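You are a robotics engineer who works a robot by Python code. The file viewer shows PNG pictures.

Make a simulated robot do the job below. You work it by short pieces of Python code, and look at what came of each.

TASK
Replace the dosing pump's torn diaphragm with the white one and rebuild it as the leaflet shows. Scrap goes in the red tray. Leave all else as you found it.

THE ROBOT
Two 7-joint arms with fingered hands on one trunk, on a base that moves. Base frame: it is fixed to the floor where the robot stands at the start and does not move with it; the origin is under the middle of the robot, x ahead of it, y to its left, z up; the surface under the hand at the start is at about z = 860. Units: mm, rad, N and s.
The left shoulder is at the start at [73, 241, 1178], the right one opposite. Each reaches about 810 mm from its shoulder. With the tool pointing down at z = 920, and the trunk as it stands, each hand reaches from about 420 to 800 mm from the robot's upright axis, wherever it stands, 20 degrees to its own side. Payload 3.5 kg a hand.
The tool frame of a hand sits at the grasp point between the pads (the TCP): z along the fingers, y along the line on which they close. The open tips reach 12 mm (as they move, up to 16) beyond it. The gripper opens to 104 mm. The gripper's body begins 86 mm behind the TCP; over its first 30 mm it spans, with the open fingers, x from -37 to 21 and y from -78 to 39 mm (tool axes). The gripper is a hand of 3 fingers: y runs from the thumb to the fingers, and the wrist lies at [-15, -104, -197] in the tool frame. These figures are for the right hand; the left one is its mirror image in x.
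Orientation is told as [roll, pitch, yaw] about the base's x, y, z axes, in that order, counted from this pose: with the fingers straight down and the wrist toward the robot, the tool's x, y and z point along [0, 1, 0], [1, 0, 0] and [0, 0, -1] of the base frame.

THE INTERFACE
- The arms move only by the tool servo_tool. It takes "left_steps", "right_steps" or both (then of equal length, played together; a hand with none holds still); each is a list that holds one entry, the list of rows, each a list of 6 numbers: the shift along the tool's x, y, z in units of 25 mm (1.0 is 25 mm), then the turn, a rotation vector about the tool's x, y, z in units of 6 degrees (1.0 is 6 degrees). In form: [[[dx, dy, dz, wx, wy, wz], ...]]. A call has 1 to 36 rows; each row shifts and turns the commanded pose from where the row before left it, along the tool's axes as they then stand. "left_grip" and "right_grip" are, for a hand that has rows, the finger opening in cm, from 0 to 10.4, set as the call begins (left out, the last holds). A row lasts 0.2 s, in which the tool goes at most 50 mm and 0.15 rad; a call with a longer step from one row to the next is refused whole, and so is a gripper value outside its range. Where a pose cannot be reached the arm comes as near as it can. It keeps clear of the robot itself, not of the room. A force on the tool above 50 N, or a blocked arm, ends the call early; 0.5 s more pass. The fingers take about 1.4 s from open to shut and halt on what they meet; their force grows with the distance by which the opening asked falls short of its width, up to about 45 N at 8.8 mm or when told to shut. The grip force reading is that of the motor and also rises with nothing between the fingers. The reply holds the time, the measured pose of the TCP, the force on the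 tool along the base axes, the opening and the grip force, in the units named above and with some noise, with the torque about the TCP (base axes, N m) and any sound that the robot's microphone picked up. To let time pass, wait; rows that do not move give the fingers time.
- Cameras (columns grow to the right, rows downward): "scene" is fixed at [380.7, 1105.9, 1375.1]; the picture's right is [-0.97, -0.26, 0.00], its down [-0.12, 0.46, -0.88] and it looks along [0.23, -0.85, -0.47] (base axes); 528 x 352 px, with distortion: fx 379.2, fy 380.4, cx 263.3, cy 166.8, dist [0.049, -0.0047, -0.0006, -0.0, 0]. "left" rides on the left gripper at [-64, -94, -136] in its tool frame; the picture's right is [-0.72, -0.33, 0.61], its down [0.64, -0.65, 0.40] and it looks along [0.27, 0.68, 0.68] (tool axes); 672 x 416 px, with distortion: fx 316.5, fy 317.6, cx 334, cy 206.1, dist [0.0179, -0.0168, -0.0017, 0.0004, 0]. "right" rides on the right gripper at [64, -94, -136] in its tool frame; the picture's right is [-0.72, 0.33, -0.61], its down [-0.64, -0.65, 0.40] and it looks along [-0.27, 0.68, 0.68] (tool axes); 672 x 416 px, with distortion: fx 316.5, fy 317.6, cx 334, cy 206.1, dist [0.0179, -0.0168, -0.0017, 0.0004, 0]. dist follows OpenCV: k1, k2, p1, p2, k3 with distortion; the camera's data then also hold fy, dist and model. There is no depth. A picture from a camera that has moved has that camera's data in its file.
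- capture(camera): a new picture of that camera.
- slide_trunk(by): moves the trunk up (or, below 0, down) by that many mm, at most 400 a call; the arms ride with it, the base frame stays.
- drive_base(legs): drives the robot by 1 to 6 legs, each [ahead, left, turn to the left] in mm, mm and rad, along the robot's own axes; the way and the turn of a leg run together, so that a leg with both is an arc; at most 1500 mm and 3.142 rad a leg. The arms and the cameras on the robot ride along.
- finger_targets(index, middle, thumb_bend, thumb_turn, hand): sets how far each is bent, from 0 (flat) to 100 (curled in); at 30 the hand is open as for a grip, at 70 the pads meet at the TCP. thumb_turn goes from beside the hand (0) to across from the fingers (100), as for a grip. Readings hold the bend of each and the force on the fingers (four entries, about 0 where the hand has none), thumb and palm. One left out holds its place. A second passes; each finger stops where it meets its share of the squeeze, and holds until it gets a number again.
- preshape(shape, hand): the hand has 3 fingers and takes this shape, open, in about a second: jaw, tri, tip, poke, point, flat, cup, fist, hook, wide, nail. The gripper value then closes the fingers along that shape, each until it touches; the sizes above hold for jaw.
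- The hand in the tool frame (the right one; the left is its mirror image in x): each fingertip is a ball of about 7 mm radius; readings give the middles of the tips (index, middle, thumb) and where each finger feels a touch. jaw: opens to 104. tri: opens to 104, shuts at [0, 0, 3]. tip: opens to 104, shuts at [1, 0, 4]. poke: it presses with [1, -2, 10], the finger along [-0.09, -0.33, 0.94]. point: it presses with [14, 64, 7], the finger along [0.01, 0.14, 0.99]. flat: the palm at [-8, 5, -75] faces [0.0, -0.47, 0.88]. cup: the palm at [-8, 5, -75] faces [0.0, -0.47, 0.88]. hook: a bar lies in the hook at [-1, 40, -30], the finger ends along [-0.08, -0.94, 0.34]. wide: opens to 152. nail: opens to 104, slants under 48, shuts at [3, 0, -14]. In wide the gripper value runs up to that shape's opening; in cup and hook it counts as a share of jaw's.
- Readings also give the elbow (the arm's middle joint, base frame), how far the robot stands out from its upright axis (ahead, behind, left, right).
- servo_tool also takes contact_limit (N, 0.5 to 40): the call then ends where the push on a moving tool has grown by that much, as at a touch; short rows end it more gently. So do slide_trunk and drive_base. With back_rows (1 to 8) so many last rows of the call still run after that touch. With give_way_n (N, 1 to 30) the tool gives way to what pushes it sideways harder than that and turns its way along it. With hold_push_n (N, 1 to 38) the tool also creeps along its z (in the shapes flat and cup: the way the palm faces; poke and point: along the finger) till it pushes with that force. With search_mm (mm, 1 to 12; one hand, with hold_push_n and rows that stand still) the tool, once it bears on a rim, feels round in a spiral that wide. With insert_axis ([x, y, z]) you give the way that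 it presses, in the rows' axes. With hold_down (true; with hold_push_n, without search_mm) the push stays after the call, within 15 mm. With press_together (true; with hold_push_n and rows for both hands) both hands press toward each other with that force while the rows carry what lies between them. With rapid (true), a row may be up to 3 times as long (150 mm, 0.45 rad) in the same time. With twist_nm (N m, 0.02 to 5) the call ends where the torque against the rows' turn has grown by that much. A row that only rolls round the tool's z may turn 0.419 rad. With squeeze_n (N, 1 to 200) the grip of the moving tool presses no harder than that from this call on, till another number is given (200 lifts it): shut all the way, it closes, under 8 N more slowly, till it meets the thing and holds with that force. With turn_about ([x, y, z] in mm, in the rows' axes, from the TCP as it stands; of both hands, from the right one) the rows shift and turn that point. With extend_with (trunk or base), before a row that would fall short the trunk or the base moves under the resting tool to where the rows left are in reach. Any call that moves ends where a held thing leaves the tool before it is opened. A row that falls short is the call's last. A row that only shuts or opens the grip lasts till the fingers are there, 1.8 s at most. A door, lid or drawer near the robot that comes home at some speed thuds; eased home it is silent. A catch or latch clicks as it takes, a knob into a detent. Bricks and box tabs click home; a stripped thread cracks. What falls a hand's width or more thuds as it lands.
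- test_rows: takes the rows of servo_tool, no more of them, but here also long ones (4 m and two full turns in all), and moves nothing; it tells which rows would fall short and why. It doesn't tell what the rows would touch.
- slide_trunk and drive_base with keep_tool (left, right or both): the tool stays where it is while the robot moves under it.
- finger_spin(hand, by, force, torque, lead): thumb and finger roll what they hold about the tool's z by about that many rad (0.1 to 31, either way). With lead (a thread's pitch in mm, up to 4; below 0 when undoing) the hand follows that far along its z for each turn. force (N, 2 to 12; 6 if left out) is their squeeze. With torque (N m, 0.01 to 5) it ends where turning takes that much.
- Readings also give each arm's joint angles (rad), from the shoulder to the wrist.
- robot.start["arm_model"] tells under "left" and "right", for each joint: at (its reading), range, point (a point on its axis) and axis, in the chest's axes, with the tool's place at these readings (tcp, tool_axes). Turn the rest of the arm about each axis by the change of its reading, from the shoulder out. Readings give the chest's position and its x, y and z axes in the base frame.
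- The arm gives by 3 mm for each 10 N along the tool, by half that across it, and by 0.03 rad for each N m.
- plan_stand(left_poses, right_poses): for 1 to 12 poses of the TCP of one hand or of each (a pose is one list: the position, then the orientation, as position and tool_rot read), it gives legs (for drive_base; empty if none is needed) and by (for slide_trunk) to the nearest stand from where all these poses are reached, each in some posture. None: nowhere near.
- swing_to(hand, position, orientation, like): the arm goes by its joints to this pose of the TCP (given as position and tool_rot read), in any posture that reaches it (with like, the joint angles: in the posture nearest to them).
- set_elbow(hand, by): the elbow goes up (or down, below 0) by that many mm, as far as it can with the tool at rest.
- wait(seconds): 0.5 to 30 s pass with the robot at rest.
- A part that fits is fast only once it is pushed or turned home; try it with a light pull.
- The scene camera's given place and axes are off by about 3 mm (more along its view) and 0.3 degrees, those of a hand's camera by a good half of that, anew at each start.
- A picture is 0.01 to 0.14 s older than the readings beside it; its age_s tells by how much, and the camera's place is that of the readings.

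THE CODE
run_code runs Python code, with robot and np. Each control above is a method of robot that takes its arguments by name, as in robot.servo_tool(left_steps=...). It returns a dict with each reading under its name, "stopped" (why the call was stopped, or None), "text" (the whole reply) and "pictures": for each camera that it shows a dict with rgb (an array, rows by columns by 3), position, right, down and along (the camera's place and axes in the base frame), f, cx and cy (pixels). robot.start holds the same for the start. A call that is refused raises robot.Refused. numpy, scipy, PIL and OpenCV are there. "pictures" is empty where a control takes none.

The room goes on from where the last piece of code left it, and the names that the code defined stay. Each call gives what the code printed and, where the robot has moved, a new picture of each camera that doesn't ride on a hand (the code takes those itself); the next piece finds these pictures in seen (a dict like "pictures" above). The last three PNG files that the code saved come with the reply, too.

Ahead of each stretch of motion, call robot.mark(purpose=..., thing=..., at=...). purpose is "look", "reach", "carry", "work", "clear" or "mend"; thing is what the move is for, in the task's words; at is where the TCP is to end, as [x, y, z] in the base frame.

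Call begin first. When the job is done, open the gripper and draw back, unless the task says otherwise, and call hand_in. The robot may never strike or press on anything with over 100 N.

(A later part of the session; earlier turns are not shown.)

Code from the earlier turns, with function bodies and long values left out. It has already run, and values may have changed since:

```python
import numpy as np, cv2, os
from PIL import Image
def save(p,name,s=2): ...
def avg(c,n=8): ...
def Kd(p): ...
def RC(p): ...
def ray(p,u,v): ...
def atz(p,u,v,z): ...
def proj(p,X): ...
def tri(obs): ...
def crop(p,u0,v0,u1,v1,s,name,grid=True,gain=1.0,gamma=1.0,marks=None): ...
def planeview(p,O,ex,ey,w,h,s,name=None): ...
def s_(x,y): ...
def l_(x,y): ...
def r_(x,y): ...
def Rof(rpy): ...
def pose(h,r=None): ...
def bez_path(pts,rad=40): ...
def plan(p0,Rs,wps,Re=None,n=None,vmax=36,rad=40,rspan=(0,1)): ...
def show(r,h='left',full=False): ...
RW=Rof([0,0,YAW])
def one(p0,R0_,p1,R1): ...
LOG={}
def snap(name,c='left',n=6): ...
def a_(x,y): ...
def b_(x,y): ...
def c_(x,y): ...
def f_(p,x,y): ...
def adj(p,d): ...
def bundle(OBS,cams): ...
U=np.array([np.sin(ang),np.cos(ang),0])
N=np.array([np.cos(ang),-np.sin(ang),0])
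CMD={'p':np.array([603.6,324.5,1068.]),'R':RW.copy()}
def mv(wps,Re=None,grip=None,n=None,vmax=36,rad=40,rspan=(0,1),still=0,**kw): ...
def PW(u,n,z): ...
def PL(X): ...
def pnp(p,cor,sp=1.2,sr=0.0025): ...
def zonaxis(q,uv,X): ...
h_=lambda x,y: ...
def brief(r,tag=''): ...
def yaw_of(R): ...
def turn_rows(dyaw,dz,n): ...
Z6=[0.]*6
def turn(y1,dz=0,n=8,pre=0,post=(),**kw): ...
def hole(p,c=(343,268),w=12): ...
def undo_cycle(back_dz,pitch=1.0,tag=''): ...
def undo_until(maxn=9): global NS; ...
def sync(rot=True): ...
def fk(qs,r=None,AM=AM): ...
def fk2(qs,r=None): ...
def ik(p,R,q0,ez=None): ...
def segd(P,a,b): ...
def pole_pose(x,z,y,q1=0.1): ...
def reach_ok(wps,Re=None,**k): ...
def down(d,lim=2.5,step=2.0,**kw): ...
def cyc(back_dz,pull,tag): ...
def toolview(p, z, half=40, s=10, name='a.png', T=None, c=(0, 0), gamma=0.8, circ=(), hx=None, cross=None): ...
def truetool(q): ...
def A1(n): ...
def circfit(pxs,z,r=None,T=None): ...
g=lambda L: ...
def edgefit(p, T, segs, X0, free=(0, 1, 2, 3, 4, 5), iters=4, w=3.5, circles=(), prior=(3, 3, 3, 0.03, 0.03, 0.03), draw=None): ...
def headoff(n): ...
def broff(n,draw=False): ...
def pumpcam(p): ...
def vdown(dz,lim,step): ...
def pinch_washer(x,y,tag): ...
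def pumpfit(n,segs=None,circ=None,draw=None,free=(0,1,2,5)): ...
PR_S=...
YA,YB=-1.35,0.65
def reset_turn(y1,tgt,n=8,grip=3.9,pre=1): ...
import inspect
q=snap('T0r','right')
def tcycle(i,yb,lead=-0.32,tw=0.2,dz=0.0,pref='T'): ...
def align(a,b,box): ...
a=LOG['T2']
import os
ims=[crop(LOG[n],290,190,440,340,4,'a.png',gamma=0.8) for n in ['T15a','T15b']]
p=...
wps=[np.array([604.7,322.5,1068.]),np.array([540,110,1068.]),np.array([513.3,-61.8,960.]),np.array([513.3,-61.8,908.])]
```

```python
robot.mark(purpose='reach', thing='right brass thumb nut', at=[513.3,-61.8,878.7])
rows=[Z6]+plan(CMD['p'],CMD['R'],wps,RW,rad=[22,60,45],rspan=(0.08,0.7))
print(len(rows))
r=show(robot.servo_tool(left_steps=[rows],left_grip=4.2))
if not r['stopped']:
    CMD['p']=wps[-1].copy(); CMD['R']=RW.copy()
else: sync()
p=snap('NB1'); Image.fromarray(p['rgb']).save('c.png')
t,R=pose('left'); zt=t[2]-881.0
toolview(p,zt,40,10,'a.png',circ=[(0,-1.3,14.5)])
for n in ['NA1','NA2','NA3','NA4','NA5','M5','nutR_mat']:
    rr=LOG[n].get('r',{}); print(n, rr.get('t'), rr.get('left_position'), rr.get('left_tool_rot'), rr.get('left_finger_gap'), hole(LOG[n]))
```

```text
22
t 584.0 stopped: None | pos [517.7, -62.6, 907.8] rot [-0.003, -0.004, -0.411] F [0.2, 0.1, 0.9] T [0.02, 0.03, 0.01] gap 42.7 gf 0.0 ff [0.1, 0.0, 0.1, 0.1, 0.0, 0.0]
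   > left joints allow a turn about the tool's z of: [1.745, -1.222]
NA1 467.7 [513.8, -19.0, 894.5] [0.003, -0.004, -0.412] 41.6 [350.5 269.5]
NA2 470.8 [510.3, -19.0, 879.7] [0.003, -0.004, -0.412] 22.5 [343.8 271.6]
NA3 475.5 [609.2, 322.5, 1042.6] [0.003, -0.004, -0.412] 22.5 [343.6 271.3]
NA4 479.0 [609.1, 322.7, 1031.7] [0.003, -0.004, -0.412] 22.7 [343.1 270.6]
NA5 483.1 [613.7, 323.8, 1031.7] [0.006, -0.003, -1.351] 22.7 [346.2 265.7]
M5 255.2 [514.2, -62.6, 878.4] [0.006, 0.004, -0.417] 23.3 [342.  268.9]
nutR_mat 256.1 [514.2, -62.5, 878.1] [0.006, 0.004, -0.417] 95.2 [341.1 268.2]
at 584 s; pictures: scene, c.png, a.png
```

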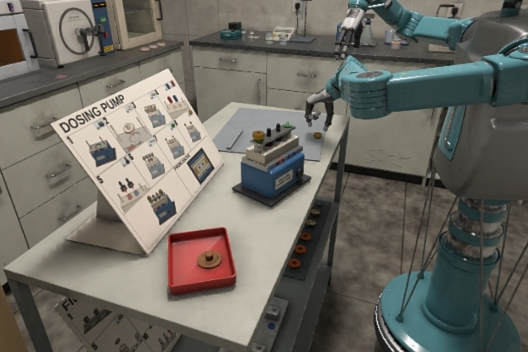

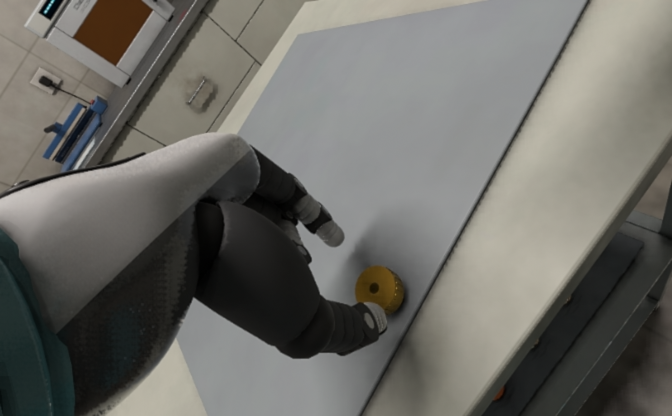

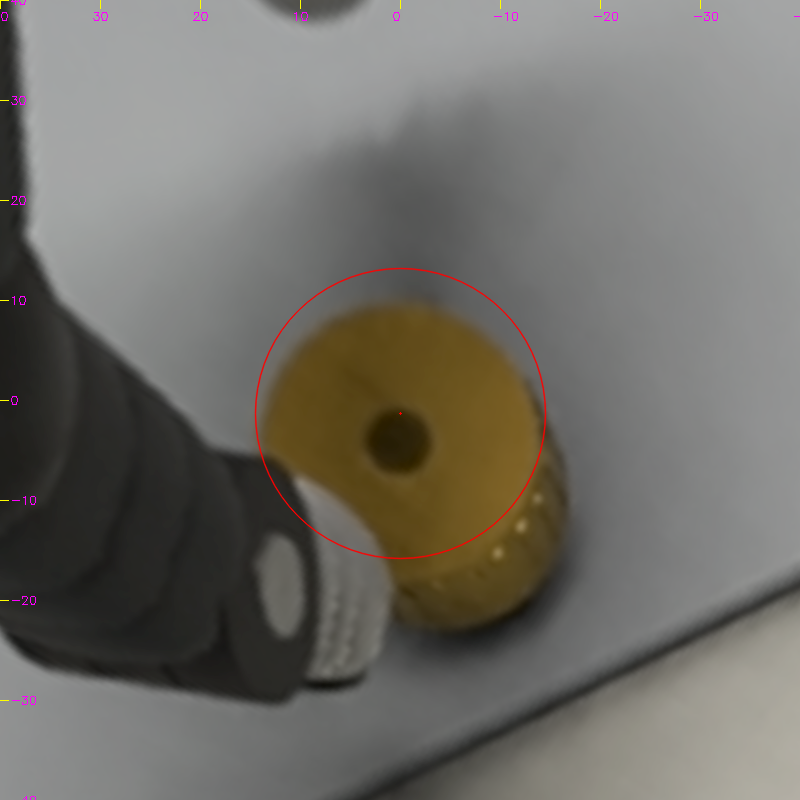

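```python
CMD['p']=np.array([517.7,-62.6,907.8])
r=mv([np.array([514.3,-61.6,896.]),np.array([514.3,-61.6,878.9])],RW,n=5,rad=8)
p=snap('NB2',n=3); print(hole(p))
toolview(p,-1.8,25,14,'a.png',circ=[(0,-0.6,14.5)])
```

```text
t 585.3 stopped: None | pos [513.9, -62.5, 880.5] rot [-0.003, -0.004, -0.411] F [-0.7, -0.3, 0.0] T [-0.03, 0.01, 0.04] gap 42.7 gf 0.1 ff [0.0, 0.0, 0.1, 0.1, 0.0, 0.0]
   > left joints allow a turn about the tool's z of: [1.745, -1.396]
   cmd [514.3 -61.6 878.9] err [-0.4 -0.9  1.6]
[343.1 269.7]
at 585 s; pictures: scene, a.png
```

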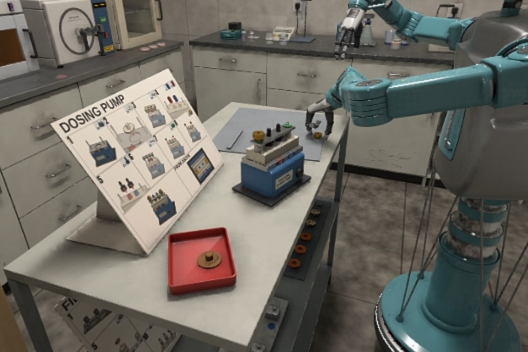

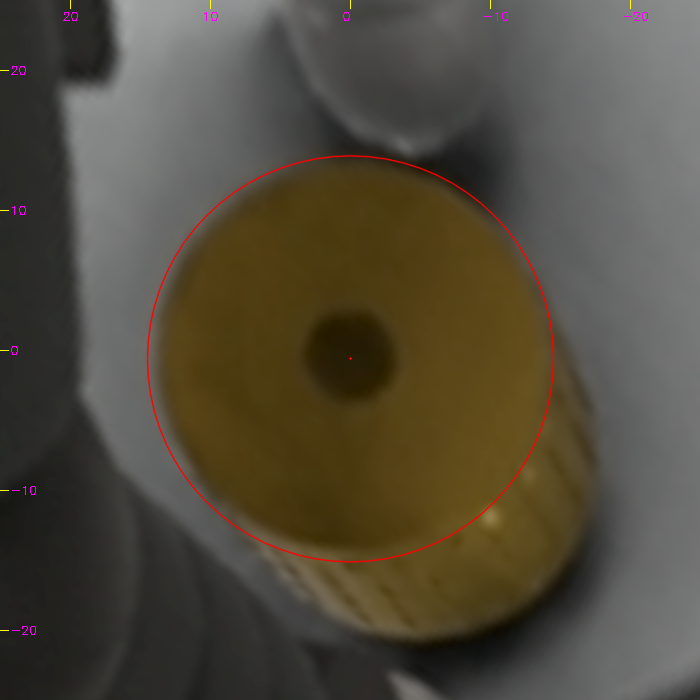

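```python
r=brief(robot.servo_tool(left_steps=[[Z6,Z6]],left_grip=0,squeeze_n=10),'grip')
p=snap('NB3',n=3); print(hole(p))
if 18<r['left_finger_gap']<30:
    wps=[np.array([514.3,-61.6,960.]),np.array([545,120,1066.]),np.array([561.9,216.4,1066.]),np.array([561.9,216.4,1043.])]
    if reach_ok(wps,RW,rad=[45,50,20],vmax=32):
        robot.mark(purpose='carry', thing='right brass thumb nut', at=[561.5,216.8,1031.7])
        r=mv(wps,RW,rad=[45,50,20],vmax=32,still=1)
        p=snap('NB4'); q=snap('RNB4','right'); print(hole(p))
        st=pumpfit('NB4',PR_S,draw='b.png'); print(st[1][:2]+[0.25,0.3])
        toolview(p,-1.8,25,14,'a.png',circ=[(0,-1.3,14.5)])
        crop(q,335,0,415,80,10,'c.png',gamma=0.8)
```

```text
grip t 587.2 None [513.9, -62.5, 880.3] [-0.003, -0.004, -0.411] Fm [0.09, -0.26, 0.1] T [0.0, 0.0, 0.02] gap 21.8 ff 10.0 10.0
[343.5 270.5]
t 591.4 stopped: None | pos [560.2, 218.1, 1043.8] rot [0.003, 0.0, -0.41] F [-0.9, 0.4, -1.1] T [0.02, 0.02, 0.0] gap 21.8 gf 9.9 ff [10.2, 0.0, 0.1, 0.0, 10.3, 0.1]
   > left_touch: [[-0.1, 12.9, 3.4], -, [-1.3, -15.0, 2.6]]
   > left joints allow a turn about the tool's z of: [1.92, -2.793]
   cmd [ 561.9  216.4 1043. ] err [-1.7  1.7  0.8]
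[343.8 269.8]
Traceback (most recent call last):
  File "code112", line 10, in <module>
    st=pumpfit('NB4',PR_S,draw='b.png'); print(st[1][:2]+[0.25,0.3])
  File "code83", line 8, in pumpfit
    y,e,o=edgefit(LOG[n],TC2,segs or PL_S,X0,circles=PL_C if circ is None else circ,free=free,draw=draw,w=4)
          ~~~~~~~^^^^^^^^^^^^^^^^^^^^^^^^^^^^^^^^^^^^^^^^^^^^^^^^^^^^^^^^^^^^^^^^^^^^^^^^^^^^^^^^^^^^^^^^^^^
  File "code65", line 25, in edgefit
    if draw: crop(p,*draw,marks=proj(T,tf(x,S[ok])))
             ~~~~^^^^^^^^^^^^^^^^^^^^^^^^^^^^^^^^^^^
TypeError: crop() missing 1 required positional argument: 'name'
at 591 s; pictures: scene
```

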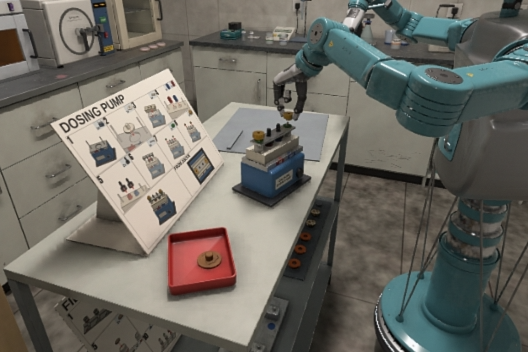

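```python
st=pumpfit('NB4',PR_S,draw=(200,180,520,416,3,'b.png')); print(st[1][:2]+[0.25,0.3])
toolview(p,-1.8,25,14,'a.png',circ=[(0,-1.3,14.5)])
crop(q,335,0,415,80,10,'c.png',gamma=0.8)
for n in ['WB5','WB6','WB7','WA8','WA9','WA10','N3','N4']:
    rr=LOG[n]['r']; print(n,rr['left_position'],rr['left_tool_rot'])
```

```text
NB4 prior [57.081  1.944 83.572 -0.    -0.003  0.004] fit [58.352  1.202 82.49  -0.    -0.003 -0.   ] 0.27 0.94 studs [array([116.54,   1.18,  21.06]), array([ 0.54,  1.22, 20.72])]
[0.7873 1.5207]
WB5 [561.9, 217.2, 1021.5] [-0.005, 0.002, -0.416]
WB6 [564.5, 217.6, 1015.6] [-0.003, 0.0, -0.414]
WB7 [563.4, 216.8, 1004.8] [-0.003, 0.0, -0.414]
WA8 [553.1, 49.1, 871.9] [-0.002, 0.001, -0.421]
WA9 [609.9, 322.9, 1020.5] [-0.004, 0.0, -0.416]
WA10 [610.5, 323.8, 1006.1] [-0.004, 0.0, -0.415]
N3 [561.4, 216.7, 1029.9] [0.001, 0.006, -0.853]
N4 [561.8, 216.2, 1028.8] [0.004, 0.0, 0.623]
at 591 s; pictures: b.png, a.png, c.png
```

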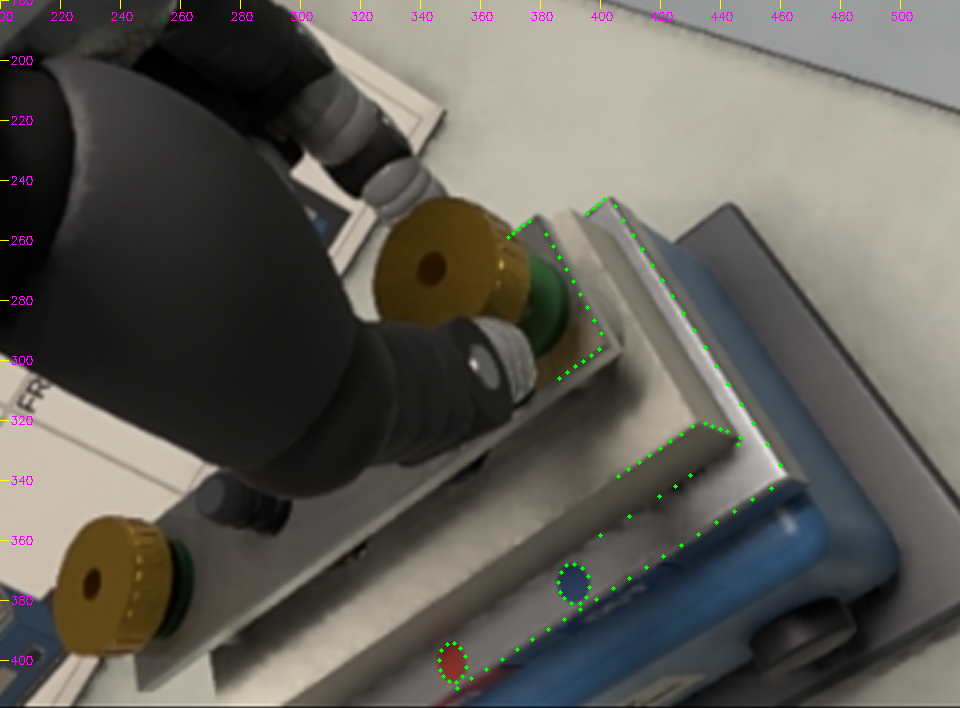

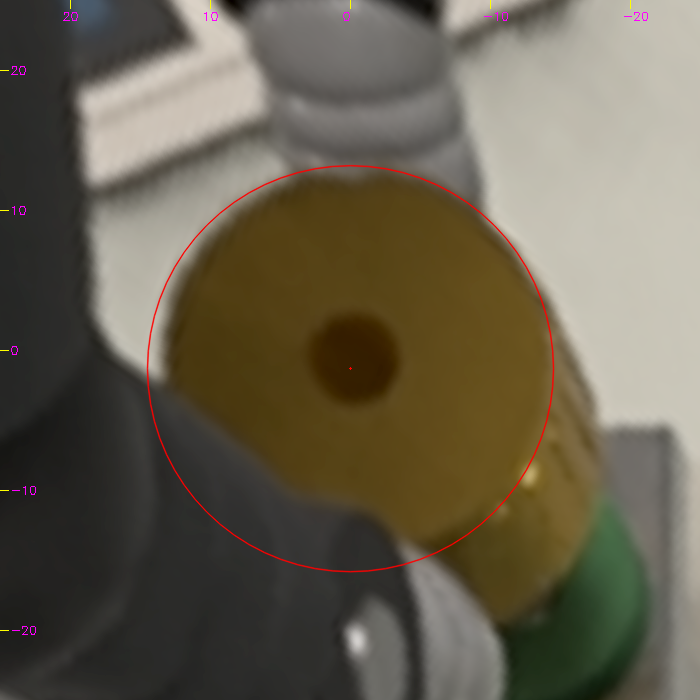

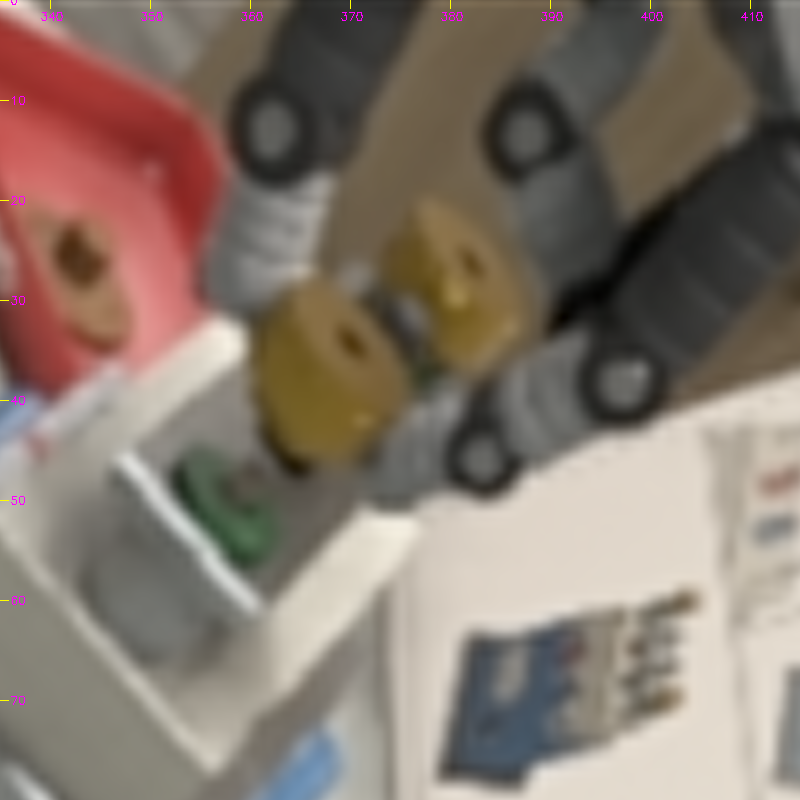

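```python
r=mv([CMD['p']+1.0*np.array(U)+1.9*np.array(N)+[0,0,-4.0]],n=2,still=1)
p=snap('NB5',n=4); st=pumpfit('NB5',PR_S); d=st[1][:2]+[0.25,0.3]-np.array([-0.3,-0.6]); print('offset',d,hole(p))
if np.linalg.norm(d)<0.9:
    r=down(10,lim=3,step=1)
    p=snap('NB6',n=4); q=snap('RNB6','right'); print(hole(p)); st=pumpfit('NB6',PR_S)
    crop(p,290,190,440,340,5,'a.png',gamma=0.8); crop(q,335,0,415,80,10,'c.png',gamma=0.8)
```

```text
t 592.1 stopped: None | pos [562.7, 216.1, 1039.2] rot [0.003, 0.0, -0.41] F [-0.3, 0.1, -0.8] T [0.01, -0.04, 0.02] gap 21.8 gf 10.3 ff [10.2, 0.0, 0.0, 0.0, 10.1, 0.0]
   > left_touch: [[-0.6, 12.5, 3.9], -, [-0.7, -15.2, 3.1]]
   > left joints allow a turn about the tool's z of: [1.92, -2.793]
   cmd [ 564.   216.6 1039. ] err [-1.3 -0.5  0.2]
NB5 prior [57.932 -1.146 78.974 -0.    -0.003  0.004] fit [57.988 -0.418 78.633 -0.    -0.003  0.001] 0.4 0.95 studs [array([116.17,  -0.35,  17.21]), array([ 0.17, -0.49, 16.86])]
offset [0.7227 0.4141] [343.8 269.9]
t 594.3 stopped: None | pos [562.7, 216.4, 1031.7] rot [0.003, -0.002, -0.41] F [-0.5, 0.3, 2.3] T [0.03, -0.03, 0.0] gap 21.9 gf 10.1 ff [10.0, 0.0, 0.0, 0.0, 10.3, 0.0]
   > left_touch: [[-0.3, 12.6, 3.3], -, [-1.3, -14.7, 2.8]]
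   > left joints allow a turn about the tool's z of: [1.92, -2.793]
[343.2 269.7]
NB6 prior [57.68  -1.169 71.471  0.002 -0.003  0.004] fit [57.252 -1.172 70.821  0.002 -0.003  0.   ] 0.29 0.96 studs [array([115.44,  -1.02,   9.4 ]), array([-0.56, -1.08,  9.05])]
at 594 s; pictures: scene, a.png, c.png
```

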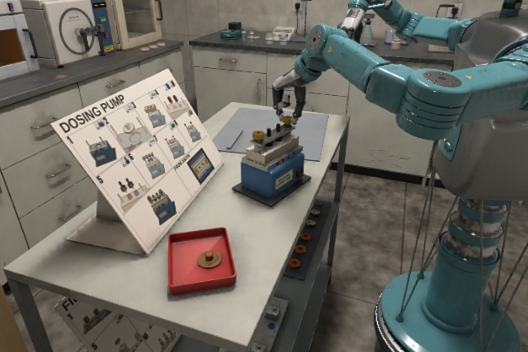

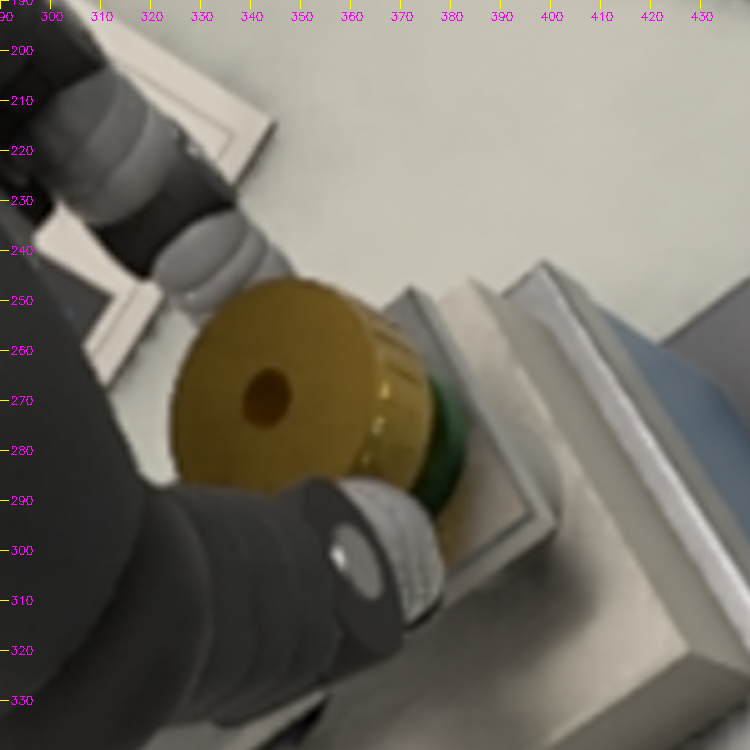

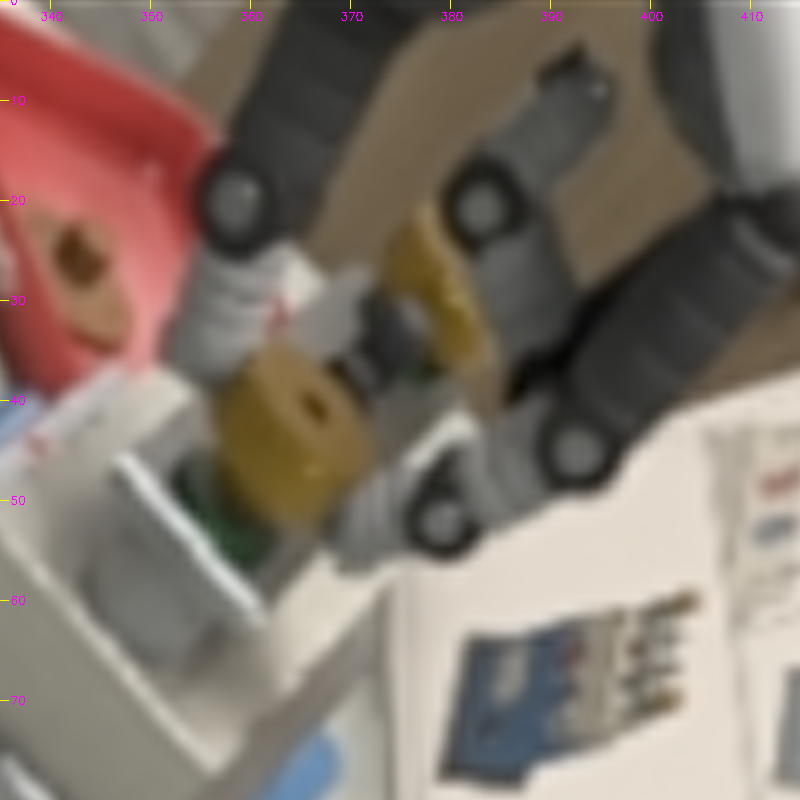

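```python
robot.mark(purpose='work', thing='right brass thumb nut', at=[561.5,216.8,1028.0])
r=brief(turn(YA,-0.15,6,post=[Z6,Z6],twist_nm=0.15),'start')
p=snap('NB7',n=3); print(hole(p))
crop(p,290,190,440,340,5,'a.png',gamma=0.8)
```

```text
start t 596.0 None [562.5, 216.1, 1029.7] [0.007, -0.006, -1.348] Fm [0.51, 0.0, 2.29] T [0.01, 0.01, 0.05] gap 21.9 ff 10.0 9.7
[343.2 269.5]
at 596 s; pictures: scene, a.png
```

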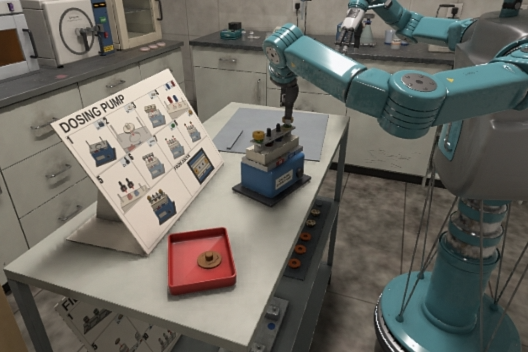

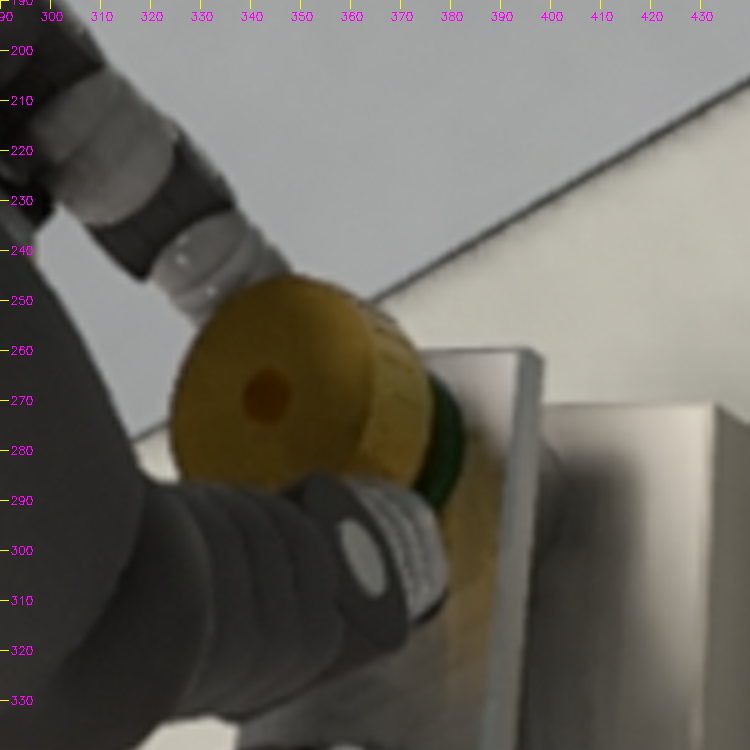

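```python
YBR=0.62; dz=0.5
for i in range(1,6):
    r=tcycle(i,YBR,dz=dz,tw=0.15,pref='Q')
    a,b=LOG['NB7'],LOG[f'Q{i}b']
    hh=align(a,b,(334,260,352,278)); nn=align(a,b,(385,252,410,280))
    print('   hole-corner',None if hh is None or nn is None else (hh-nn).round(2))
    h=hole(LOG[f'Q{i}a']); dz=float(np.clip(-(h[0]-343.0)/1.1*0.6-0.2,-0.8,0.3))
    if r['stopped'] or abs(r['left_ft_torque'][2])>0.095: break
crop(LOG[f'Q{i}a'],250,180,440,350,5,'a.png',gamma=0.8)
crop(LOG[f'Q{i}b'],250,180,440,350,5,'b.png',gamma=0.8)
```

```text
back t 599.4 None [562.8, 218.6, 1031.0] [-0.008, -0.002, 0.629] Fm None T [0.0, 0.02, -0.01] gap 38.8 ff 0.0 0.1
fwd  t 602.5 None [562.1, 215.9, 1031.4] [0.004, -0.005, -1.346] Fm [-1.21, 0.64, 0.23] T [0.02, -0.03, 0.03] gap 21.3 ff 8.6 8.8
   holes [340.9 270.1] [341.7 269.8] cmd z 1029.03
   hole-corner [ 0.13 -0.06]
back t 605.9 None [562.6, 217.4, 1028.9] [0.0, -0.007, 0.624] Fm None T [-0.01, 0.03, 0.04] gap 37.5 ff 0.0 0.0
fwd  t 609.4 None [562.2, 216.0, 1030.3] [0.003, 0.001, -1.343] Fm [-1.42, -0.98, -0.17] T [-0.01, -0.01, -0.01] gap 21.7 ff 4.7 3.6
   holes [341.  269.5] [341.7 269.4] cmd z 1029.01
   hole-corner [0.57 0.27]
back t 612.9 None [562.4, 216.2, 1030.5] [-0.001, -0.007, 0.625] Fm None T [0.03, 0.02, -0.01] gap 37.8 ff 0.0 0.0
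fwd  t 616.0 None [561.9, 216.7, 1030.0] [0.001, -0.001, -1.345] Fm [-0.39, 0.11, 0.3] T [-0.05, -0.01, 0.02] gap 21.4 ff 8.6 8.1
   holes [341.8 269.7] [341.9 270. ] cmd z 1028.99
   hole-corner [0.69 0.58]
back t 619.4 None [562.7, 216.6, 1030.2] [-0.002, -0.008, 0.627] Fm None T [0.01, 0.0, 0.0] gap 37.3 ff 0.1 0.0
fwd  t 622.1 None [561.5, 215.3, 1030.6] [0.006, -0.007, -1.343] Fm [-2.48, -1.45, 0.14] T [0.01, 0.0, 0.04] gap 23.3 ff 8.8 8.5
   holes [341.5 271.3] [342.9 270.9] cmd z 1028.97
   hole-corner [0.9 0.6]
back t 625.3 None [562.9, 217.8, 1029.7] [-0.006, -0.002, 0.623] Fm None T [0.01, 0.02, 0.01] gap 39.2 ff 0.0 0.0
fwd  t 628.6 None [562.3, 215.8, 1031.0] [0.004, -0.001, -1.348] Fm [-0.17, -0.12, 0.29] T [-0.04, -0.01, 0.06] gap 24.8 ff 7.5 7.7
   holes [342.  270.5] [343.  270.2] cmd z 1028.95
   hole-corner [1.33 1.25]
at 629 s; pictures: scene, a.png, b.png
```

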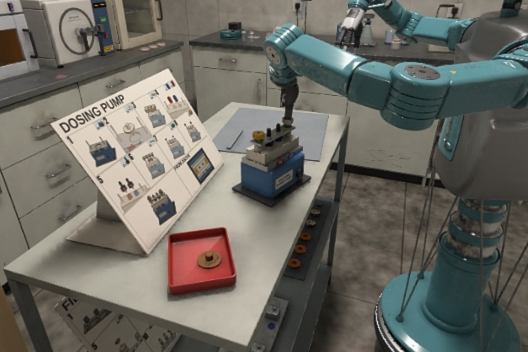

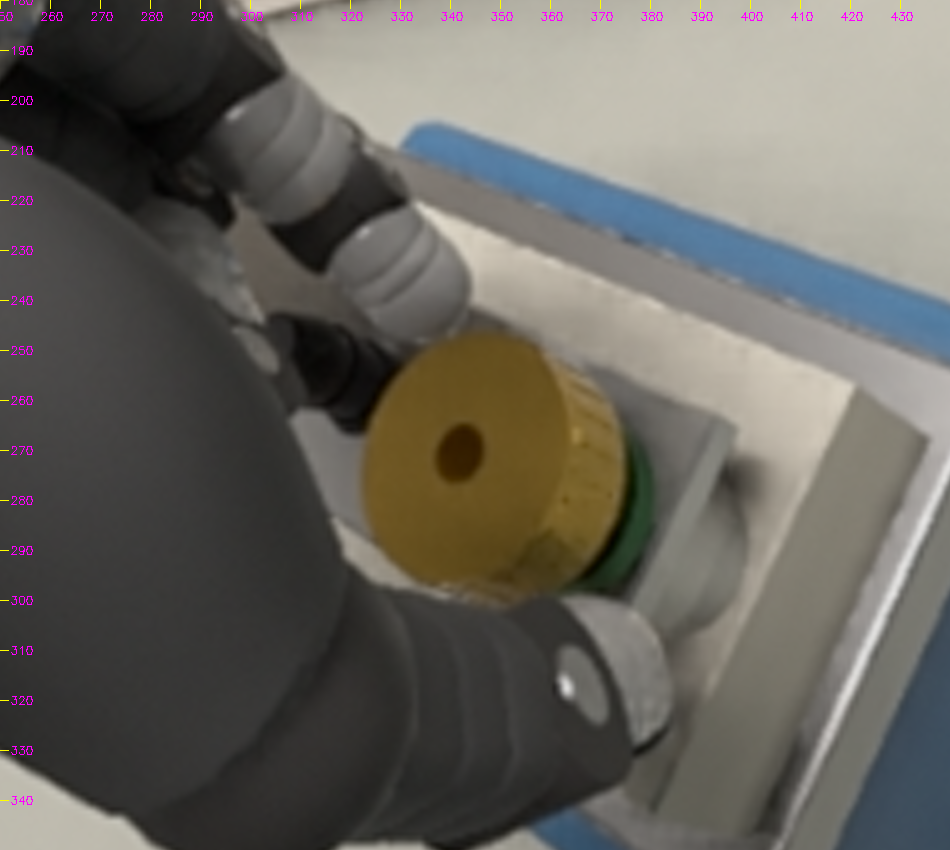

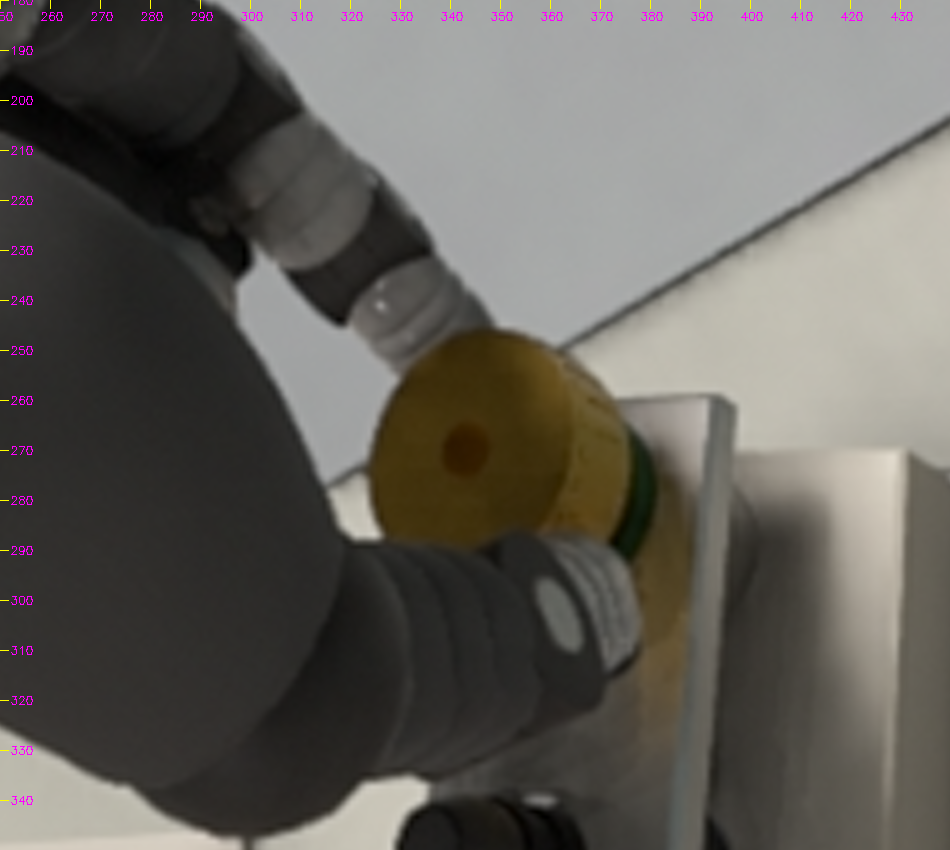

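```python
dz=-0.3
for i in range(6,16):
    r=tcycle(i,YBR,dz=dz,tw=0.13,pref='Q')
    a,b=LOG['NB7'],LOG[f'Q{i}b']
    hh=align(a,b,(334,260,352,278)); nn=align(a,b,(385,252,410,280))
    print('   hole-corner',None if hh is None or nn is None else (hh-nn).round(2))
    h=hole(b); dz=float(np.clip(-(h[0]-342.5)/1.1*0.6-0.15,-0.8,0.3))
    if r['stopped'] or abs(r['left_ft_torque'][2])>0.095 or np.linalg.norm(h-[342.5,269.8])>2.5: break
crop(LOG[f'Q{i}a'],250,180,440,350,5,'a.png',gamma=0.8)
crop(LOG[f'Q{i}b'],250,180,440,350,5,'b.png',gamma=0.8)
```

```text
back t 631.8 None [562.7, 217.4, 1030.0] [-0.007, -0.003, 0.621] Fm None T [-0.02, -0.01, -0.02] gap 36.7 ff 0.0 0.1
fwd  t 635.0 None [562.5, 217.6, 1030.0] [0.008, -0.001, -1.345] Fm [-2.65, 1.27, -0.2] T [-0.02, 0.03, 0.06] gap 19.7 ff 9.0 9.5
   holes [342.5 270.2] [342.9 268.7] cmd z 1028.33
   hole-corner [1.88 1.05]
back t 638.3 None [562.3, 217.4, 1030.1] [-0.008, -0.003, 0.624] Fm None T [-0.03, -0.05, 0.0] gap 37.4 ff 0.0 0.0
fwd  t 641.5 None [562.3, 217.0, 1028.8] [0.005, -0.006, -1.353] Fm [-2.67, -0.58, -0.01] T [-0.04, -0.02, 0.02] gap 23.8 ff 8.6 8.8
   holes [342.9 270. ] [342.2 270.1] cmd z 1027.64
   hole-corner [1.99 1.22]
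back t 644.8 None [562.9, 215.9, 1030.1] [-0.006, -0.003, 0.627] Fm None T [-0.03, 0.01, 0.01] gap 37.7 ff 0.1 0.0
fwd  t 648.1 None [561.7, 216.0, 1029.5] [0.006, -0.004, -1.344] Fm [-2.32, -0.92, -0.3] T [-0.04, 0.0, 0.02] gap 23.6 ff 7.5 7.8
   holes [341.7 271.9] [342.3 270.8] cmd z 1027.34
   hole-corner [2.23 1.4 ]
back t 651.2 None [563.3, 216.0, 1028.9] [-0.005, -0.001, 0.622] Fm None T [-0.01, -0.01, -0.01] gap 39.7 ff 0.0 0.0
fwd  t 654.2 None [561.7, 215.6, 1030.2] [0.008, -0.003, -1.353] Fm [-0.72, -1.23, 0.08] T [-0.03, 0.0, -0.01] gap 22.8 ff 9.1 7.3
   holes [341.9 270.6] [343.7 271.4] cmd z 1026.97
   hole-corner [2.76 1.9 ]
back t 657.4 None [561.9, 217.1, 1027.7] [-0.006, -0.002, 0.623] Fm None T [-0.01, -0.01, 0.02] gap 40.5 ff 0.0 0.0
fwd  t 660.7 None [561.6, 216.9, 1028.6] [0.003, -0.005, -1.345] Fm [-2.22, -0.32, -0.25] T [-0.03, -0.01, 0.02] gap 25.9 ff 7.5 7.1
   holes [341.9 269.8] [342.2 269.3] cmd z 1025.85
   hole-corner [2.95 1.44]
back t 663.9 None [561.9, 217.3, 1028.9] [-0.005, -0.006, 0.625] Fm None T [-0.03, -0.04, 0.01] gap 39.7 ff 0.1 0.0
fwd  t 667.2 None [561.8, 216.9, 1028.7] [0.007, -0.009, -1.348] Fm [-2.41, -0.23, -0.11] T [-0.02, 0.04, 0.0] gap 23.1 ff 8.0 8.0
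   holes [342.9 270. ] [344.1 270.6] cmd z 1025.55
   hole-corner [3.19 1.71]
back t 670.6 None [562.3, 217.3, 1028.1] [0.0, -0.009, 0.624] Fm None T [-0.03, -0.01, 0.0] gap 38.6 ff 0.0 0.0
fwd  t 673.3 None [562.1, 215.5, 1028.7] [0.001, -0.01, -1.348] Fm [-1.16, -1.24, 0.17] T [-0.01, -0.02, 0.05] gap 22.3 ff 8.7 6.7
   holes [342.5 270.4] [343.9 271.1] cmd z 1024.43
   hole-corner [3.37 2.06]
back t 676.5 None [562.5, 216.9, 1027.7] [-0.004, -0.006, 0.622] Fm None T [-0.04, 0.03, 0.02] gap 38.4 ff 0.0 0.0
fwd  t 679.6 None [561.9, 215.7, 1028.6] [-0.001, -0.003, -1.343] Fm [-2.04, 0.63, -0.03] T [0.03, 0.04, 0.03] gap 22.4 ff 8.1 8.1
   holes [341.9 271.7] [343. 270.] cmd z 1023.31
   hole-corner [3.53 1.97]
back t 682.8 None [562.5, 215.1, 1026.1] [-0.006, -0.004, 0.621] Fm None T [0.03, 0.0, -0.02] gap 38.1 ff 0.0 0.1
fwd  t 686.2 stopped in row 10 (left hand): the torque grew by the amount asked; the commanded pose is now the measured one [557.5, 214.3, 1027.0] [-0.008, -0.013, -1.331] Fm None T [0.0, 0.03, 0.14] gap 20.4 ff 7.2 11.5
   > stopped in row 10 (left hand): the torque grew by the amount asked; the commanded pose is now the measured one
   holes [339.9 269.6] [336.8 274.6] cmd z 1022.57
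   hole-corner None
at 686 s; pictures: scene, a.png, b.png
```

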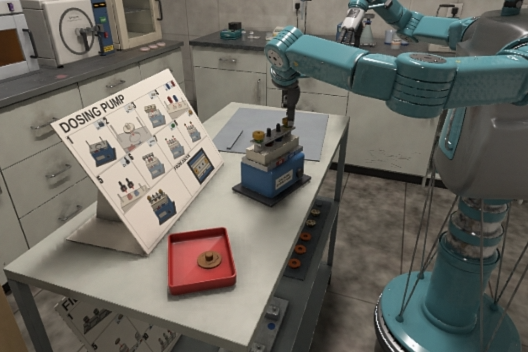

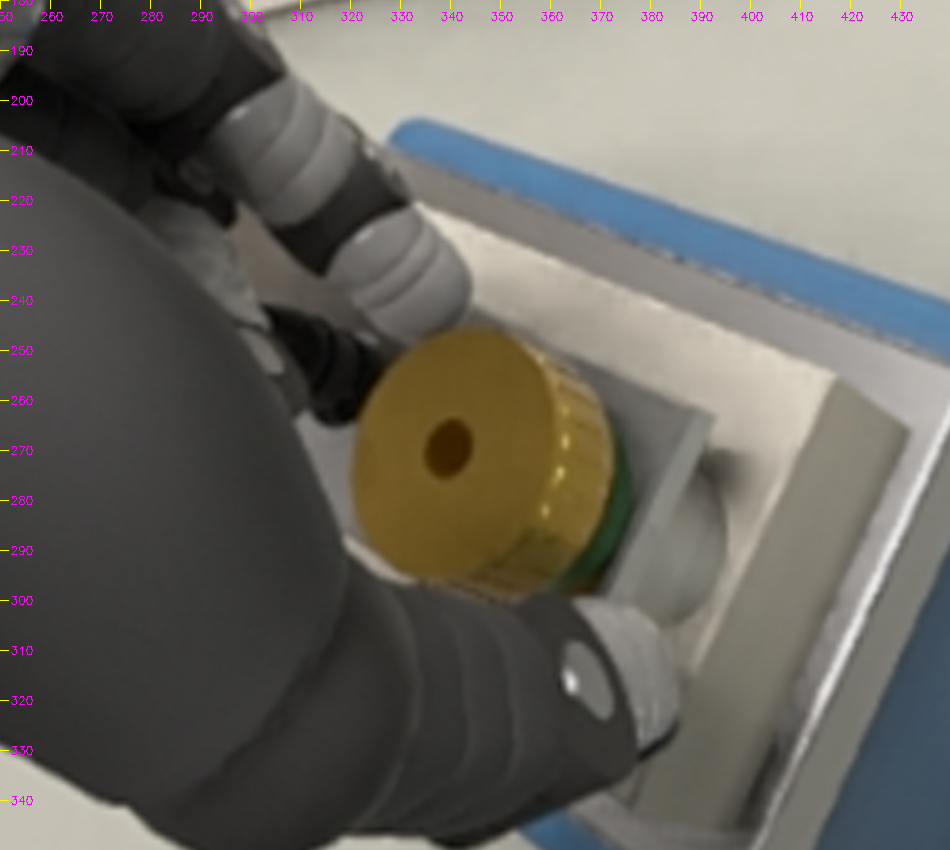

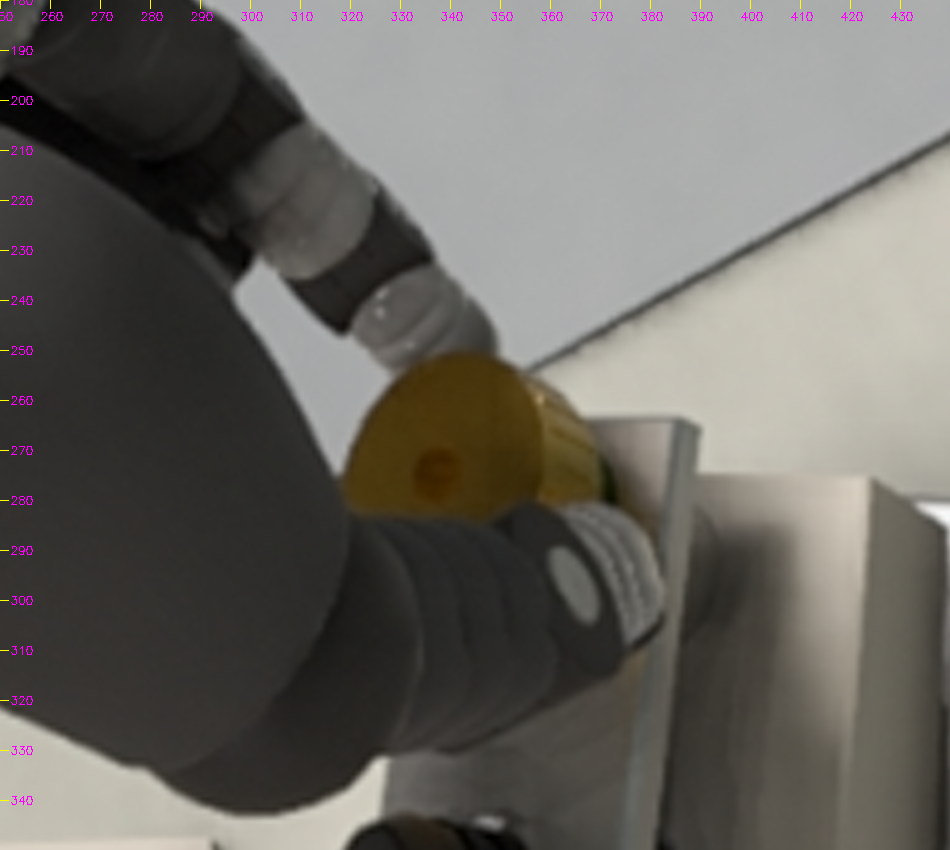

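```python
CMD['p']=np.array([557.5,214.3,1027.0]); CMD['R']=Rof([-0.008,-0.013,-1.331])
wps=[np.array([557.5,214.3,1075.]),np.array([530.,205.,1095.])]
if reach_ok(wps,RW,rad=25,rspan=(0.3,1),n=12):
    robot.mark(purpose='clear', thing='right brass thumb nut', at=[530,205,1095])
    rows=[Z6]+plan(CMD['p'],CMD['R'],wps,RW,rad=25,rspan=(0.3,1),n=12)
    r=show(robot.servo_tool(left_steps=[rows],left_grip=4.4))
    sync()
    p=snap('F1'); q=snap('RF1','right'); s_=snap('SF1','scene')
    crop(p,200,150,560,416,3,'a.png',gamma=0.8); crop(q,335,0,415,80,10,'b.png',gamma=0.8); crop(s_,150,95,345,305,5,'c.png',gamma=0.85)
```

```text
Traceback (most recent call last):
  File "code118", line 7, in <module>
    r=show(robot.servo_tool(left_steps=[rows],left_grip=4.4))
           ~~~~~~~~~~~~~~~~^^^^^^^^^^^^^^^^^^^^^^^^^^^^^^^^^
Refused: row 7 steps farther than a row can; nothing moved
at 686 s; pictures: scene
```

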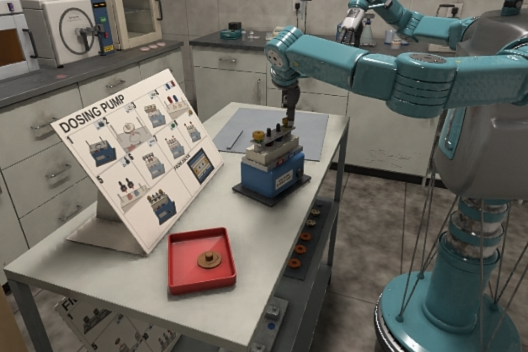

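```python
rows=[Z6]+plan(CMD['p'],CMD['R'],wps,RW,rad=25,rspan=(0.25,1),n=14)
print(max(np.linalg.norm(x[3:]) for x in rows)*np.radians(6))
robot.mark(purpose='clear', thing='right brass thumb nut', at=[530,205,1095])
r=show(robot.servo_tool(left_steps=[rows],left_grip=4.4))
sync()
p=snap('F1'); q=snap('RF1','right'); s_=snap('SF1','scene')
crop(p,200,150,560,416,3,'a.png',gamma=0.8); crop(q,335,0,415,80,10,'b.png',gamma=0.8); crop(s_,150,95,345,305,5,'c.png',gamma=0.85)
```

```text
0.1301836047485165
t 691.1 stopped: None | pos [532.6, 205.5, 1094.6] rot [0.008, 0.0, -0.41] F [0.8, -0.2, 0.2] T [-0.01, 0.0, -0.02] gap 42.9 gf 0.0 ff [0.0, 0.0, 0.0, 0.0, 0.1, 0.0]
   > left joints allow a turn about the tool's z of: [2.094, -2.793]
at 691 s; pictures: scene, a.png, b.png, c.png
```

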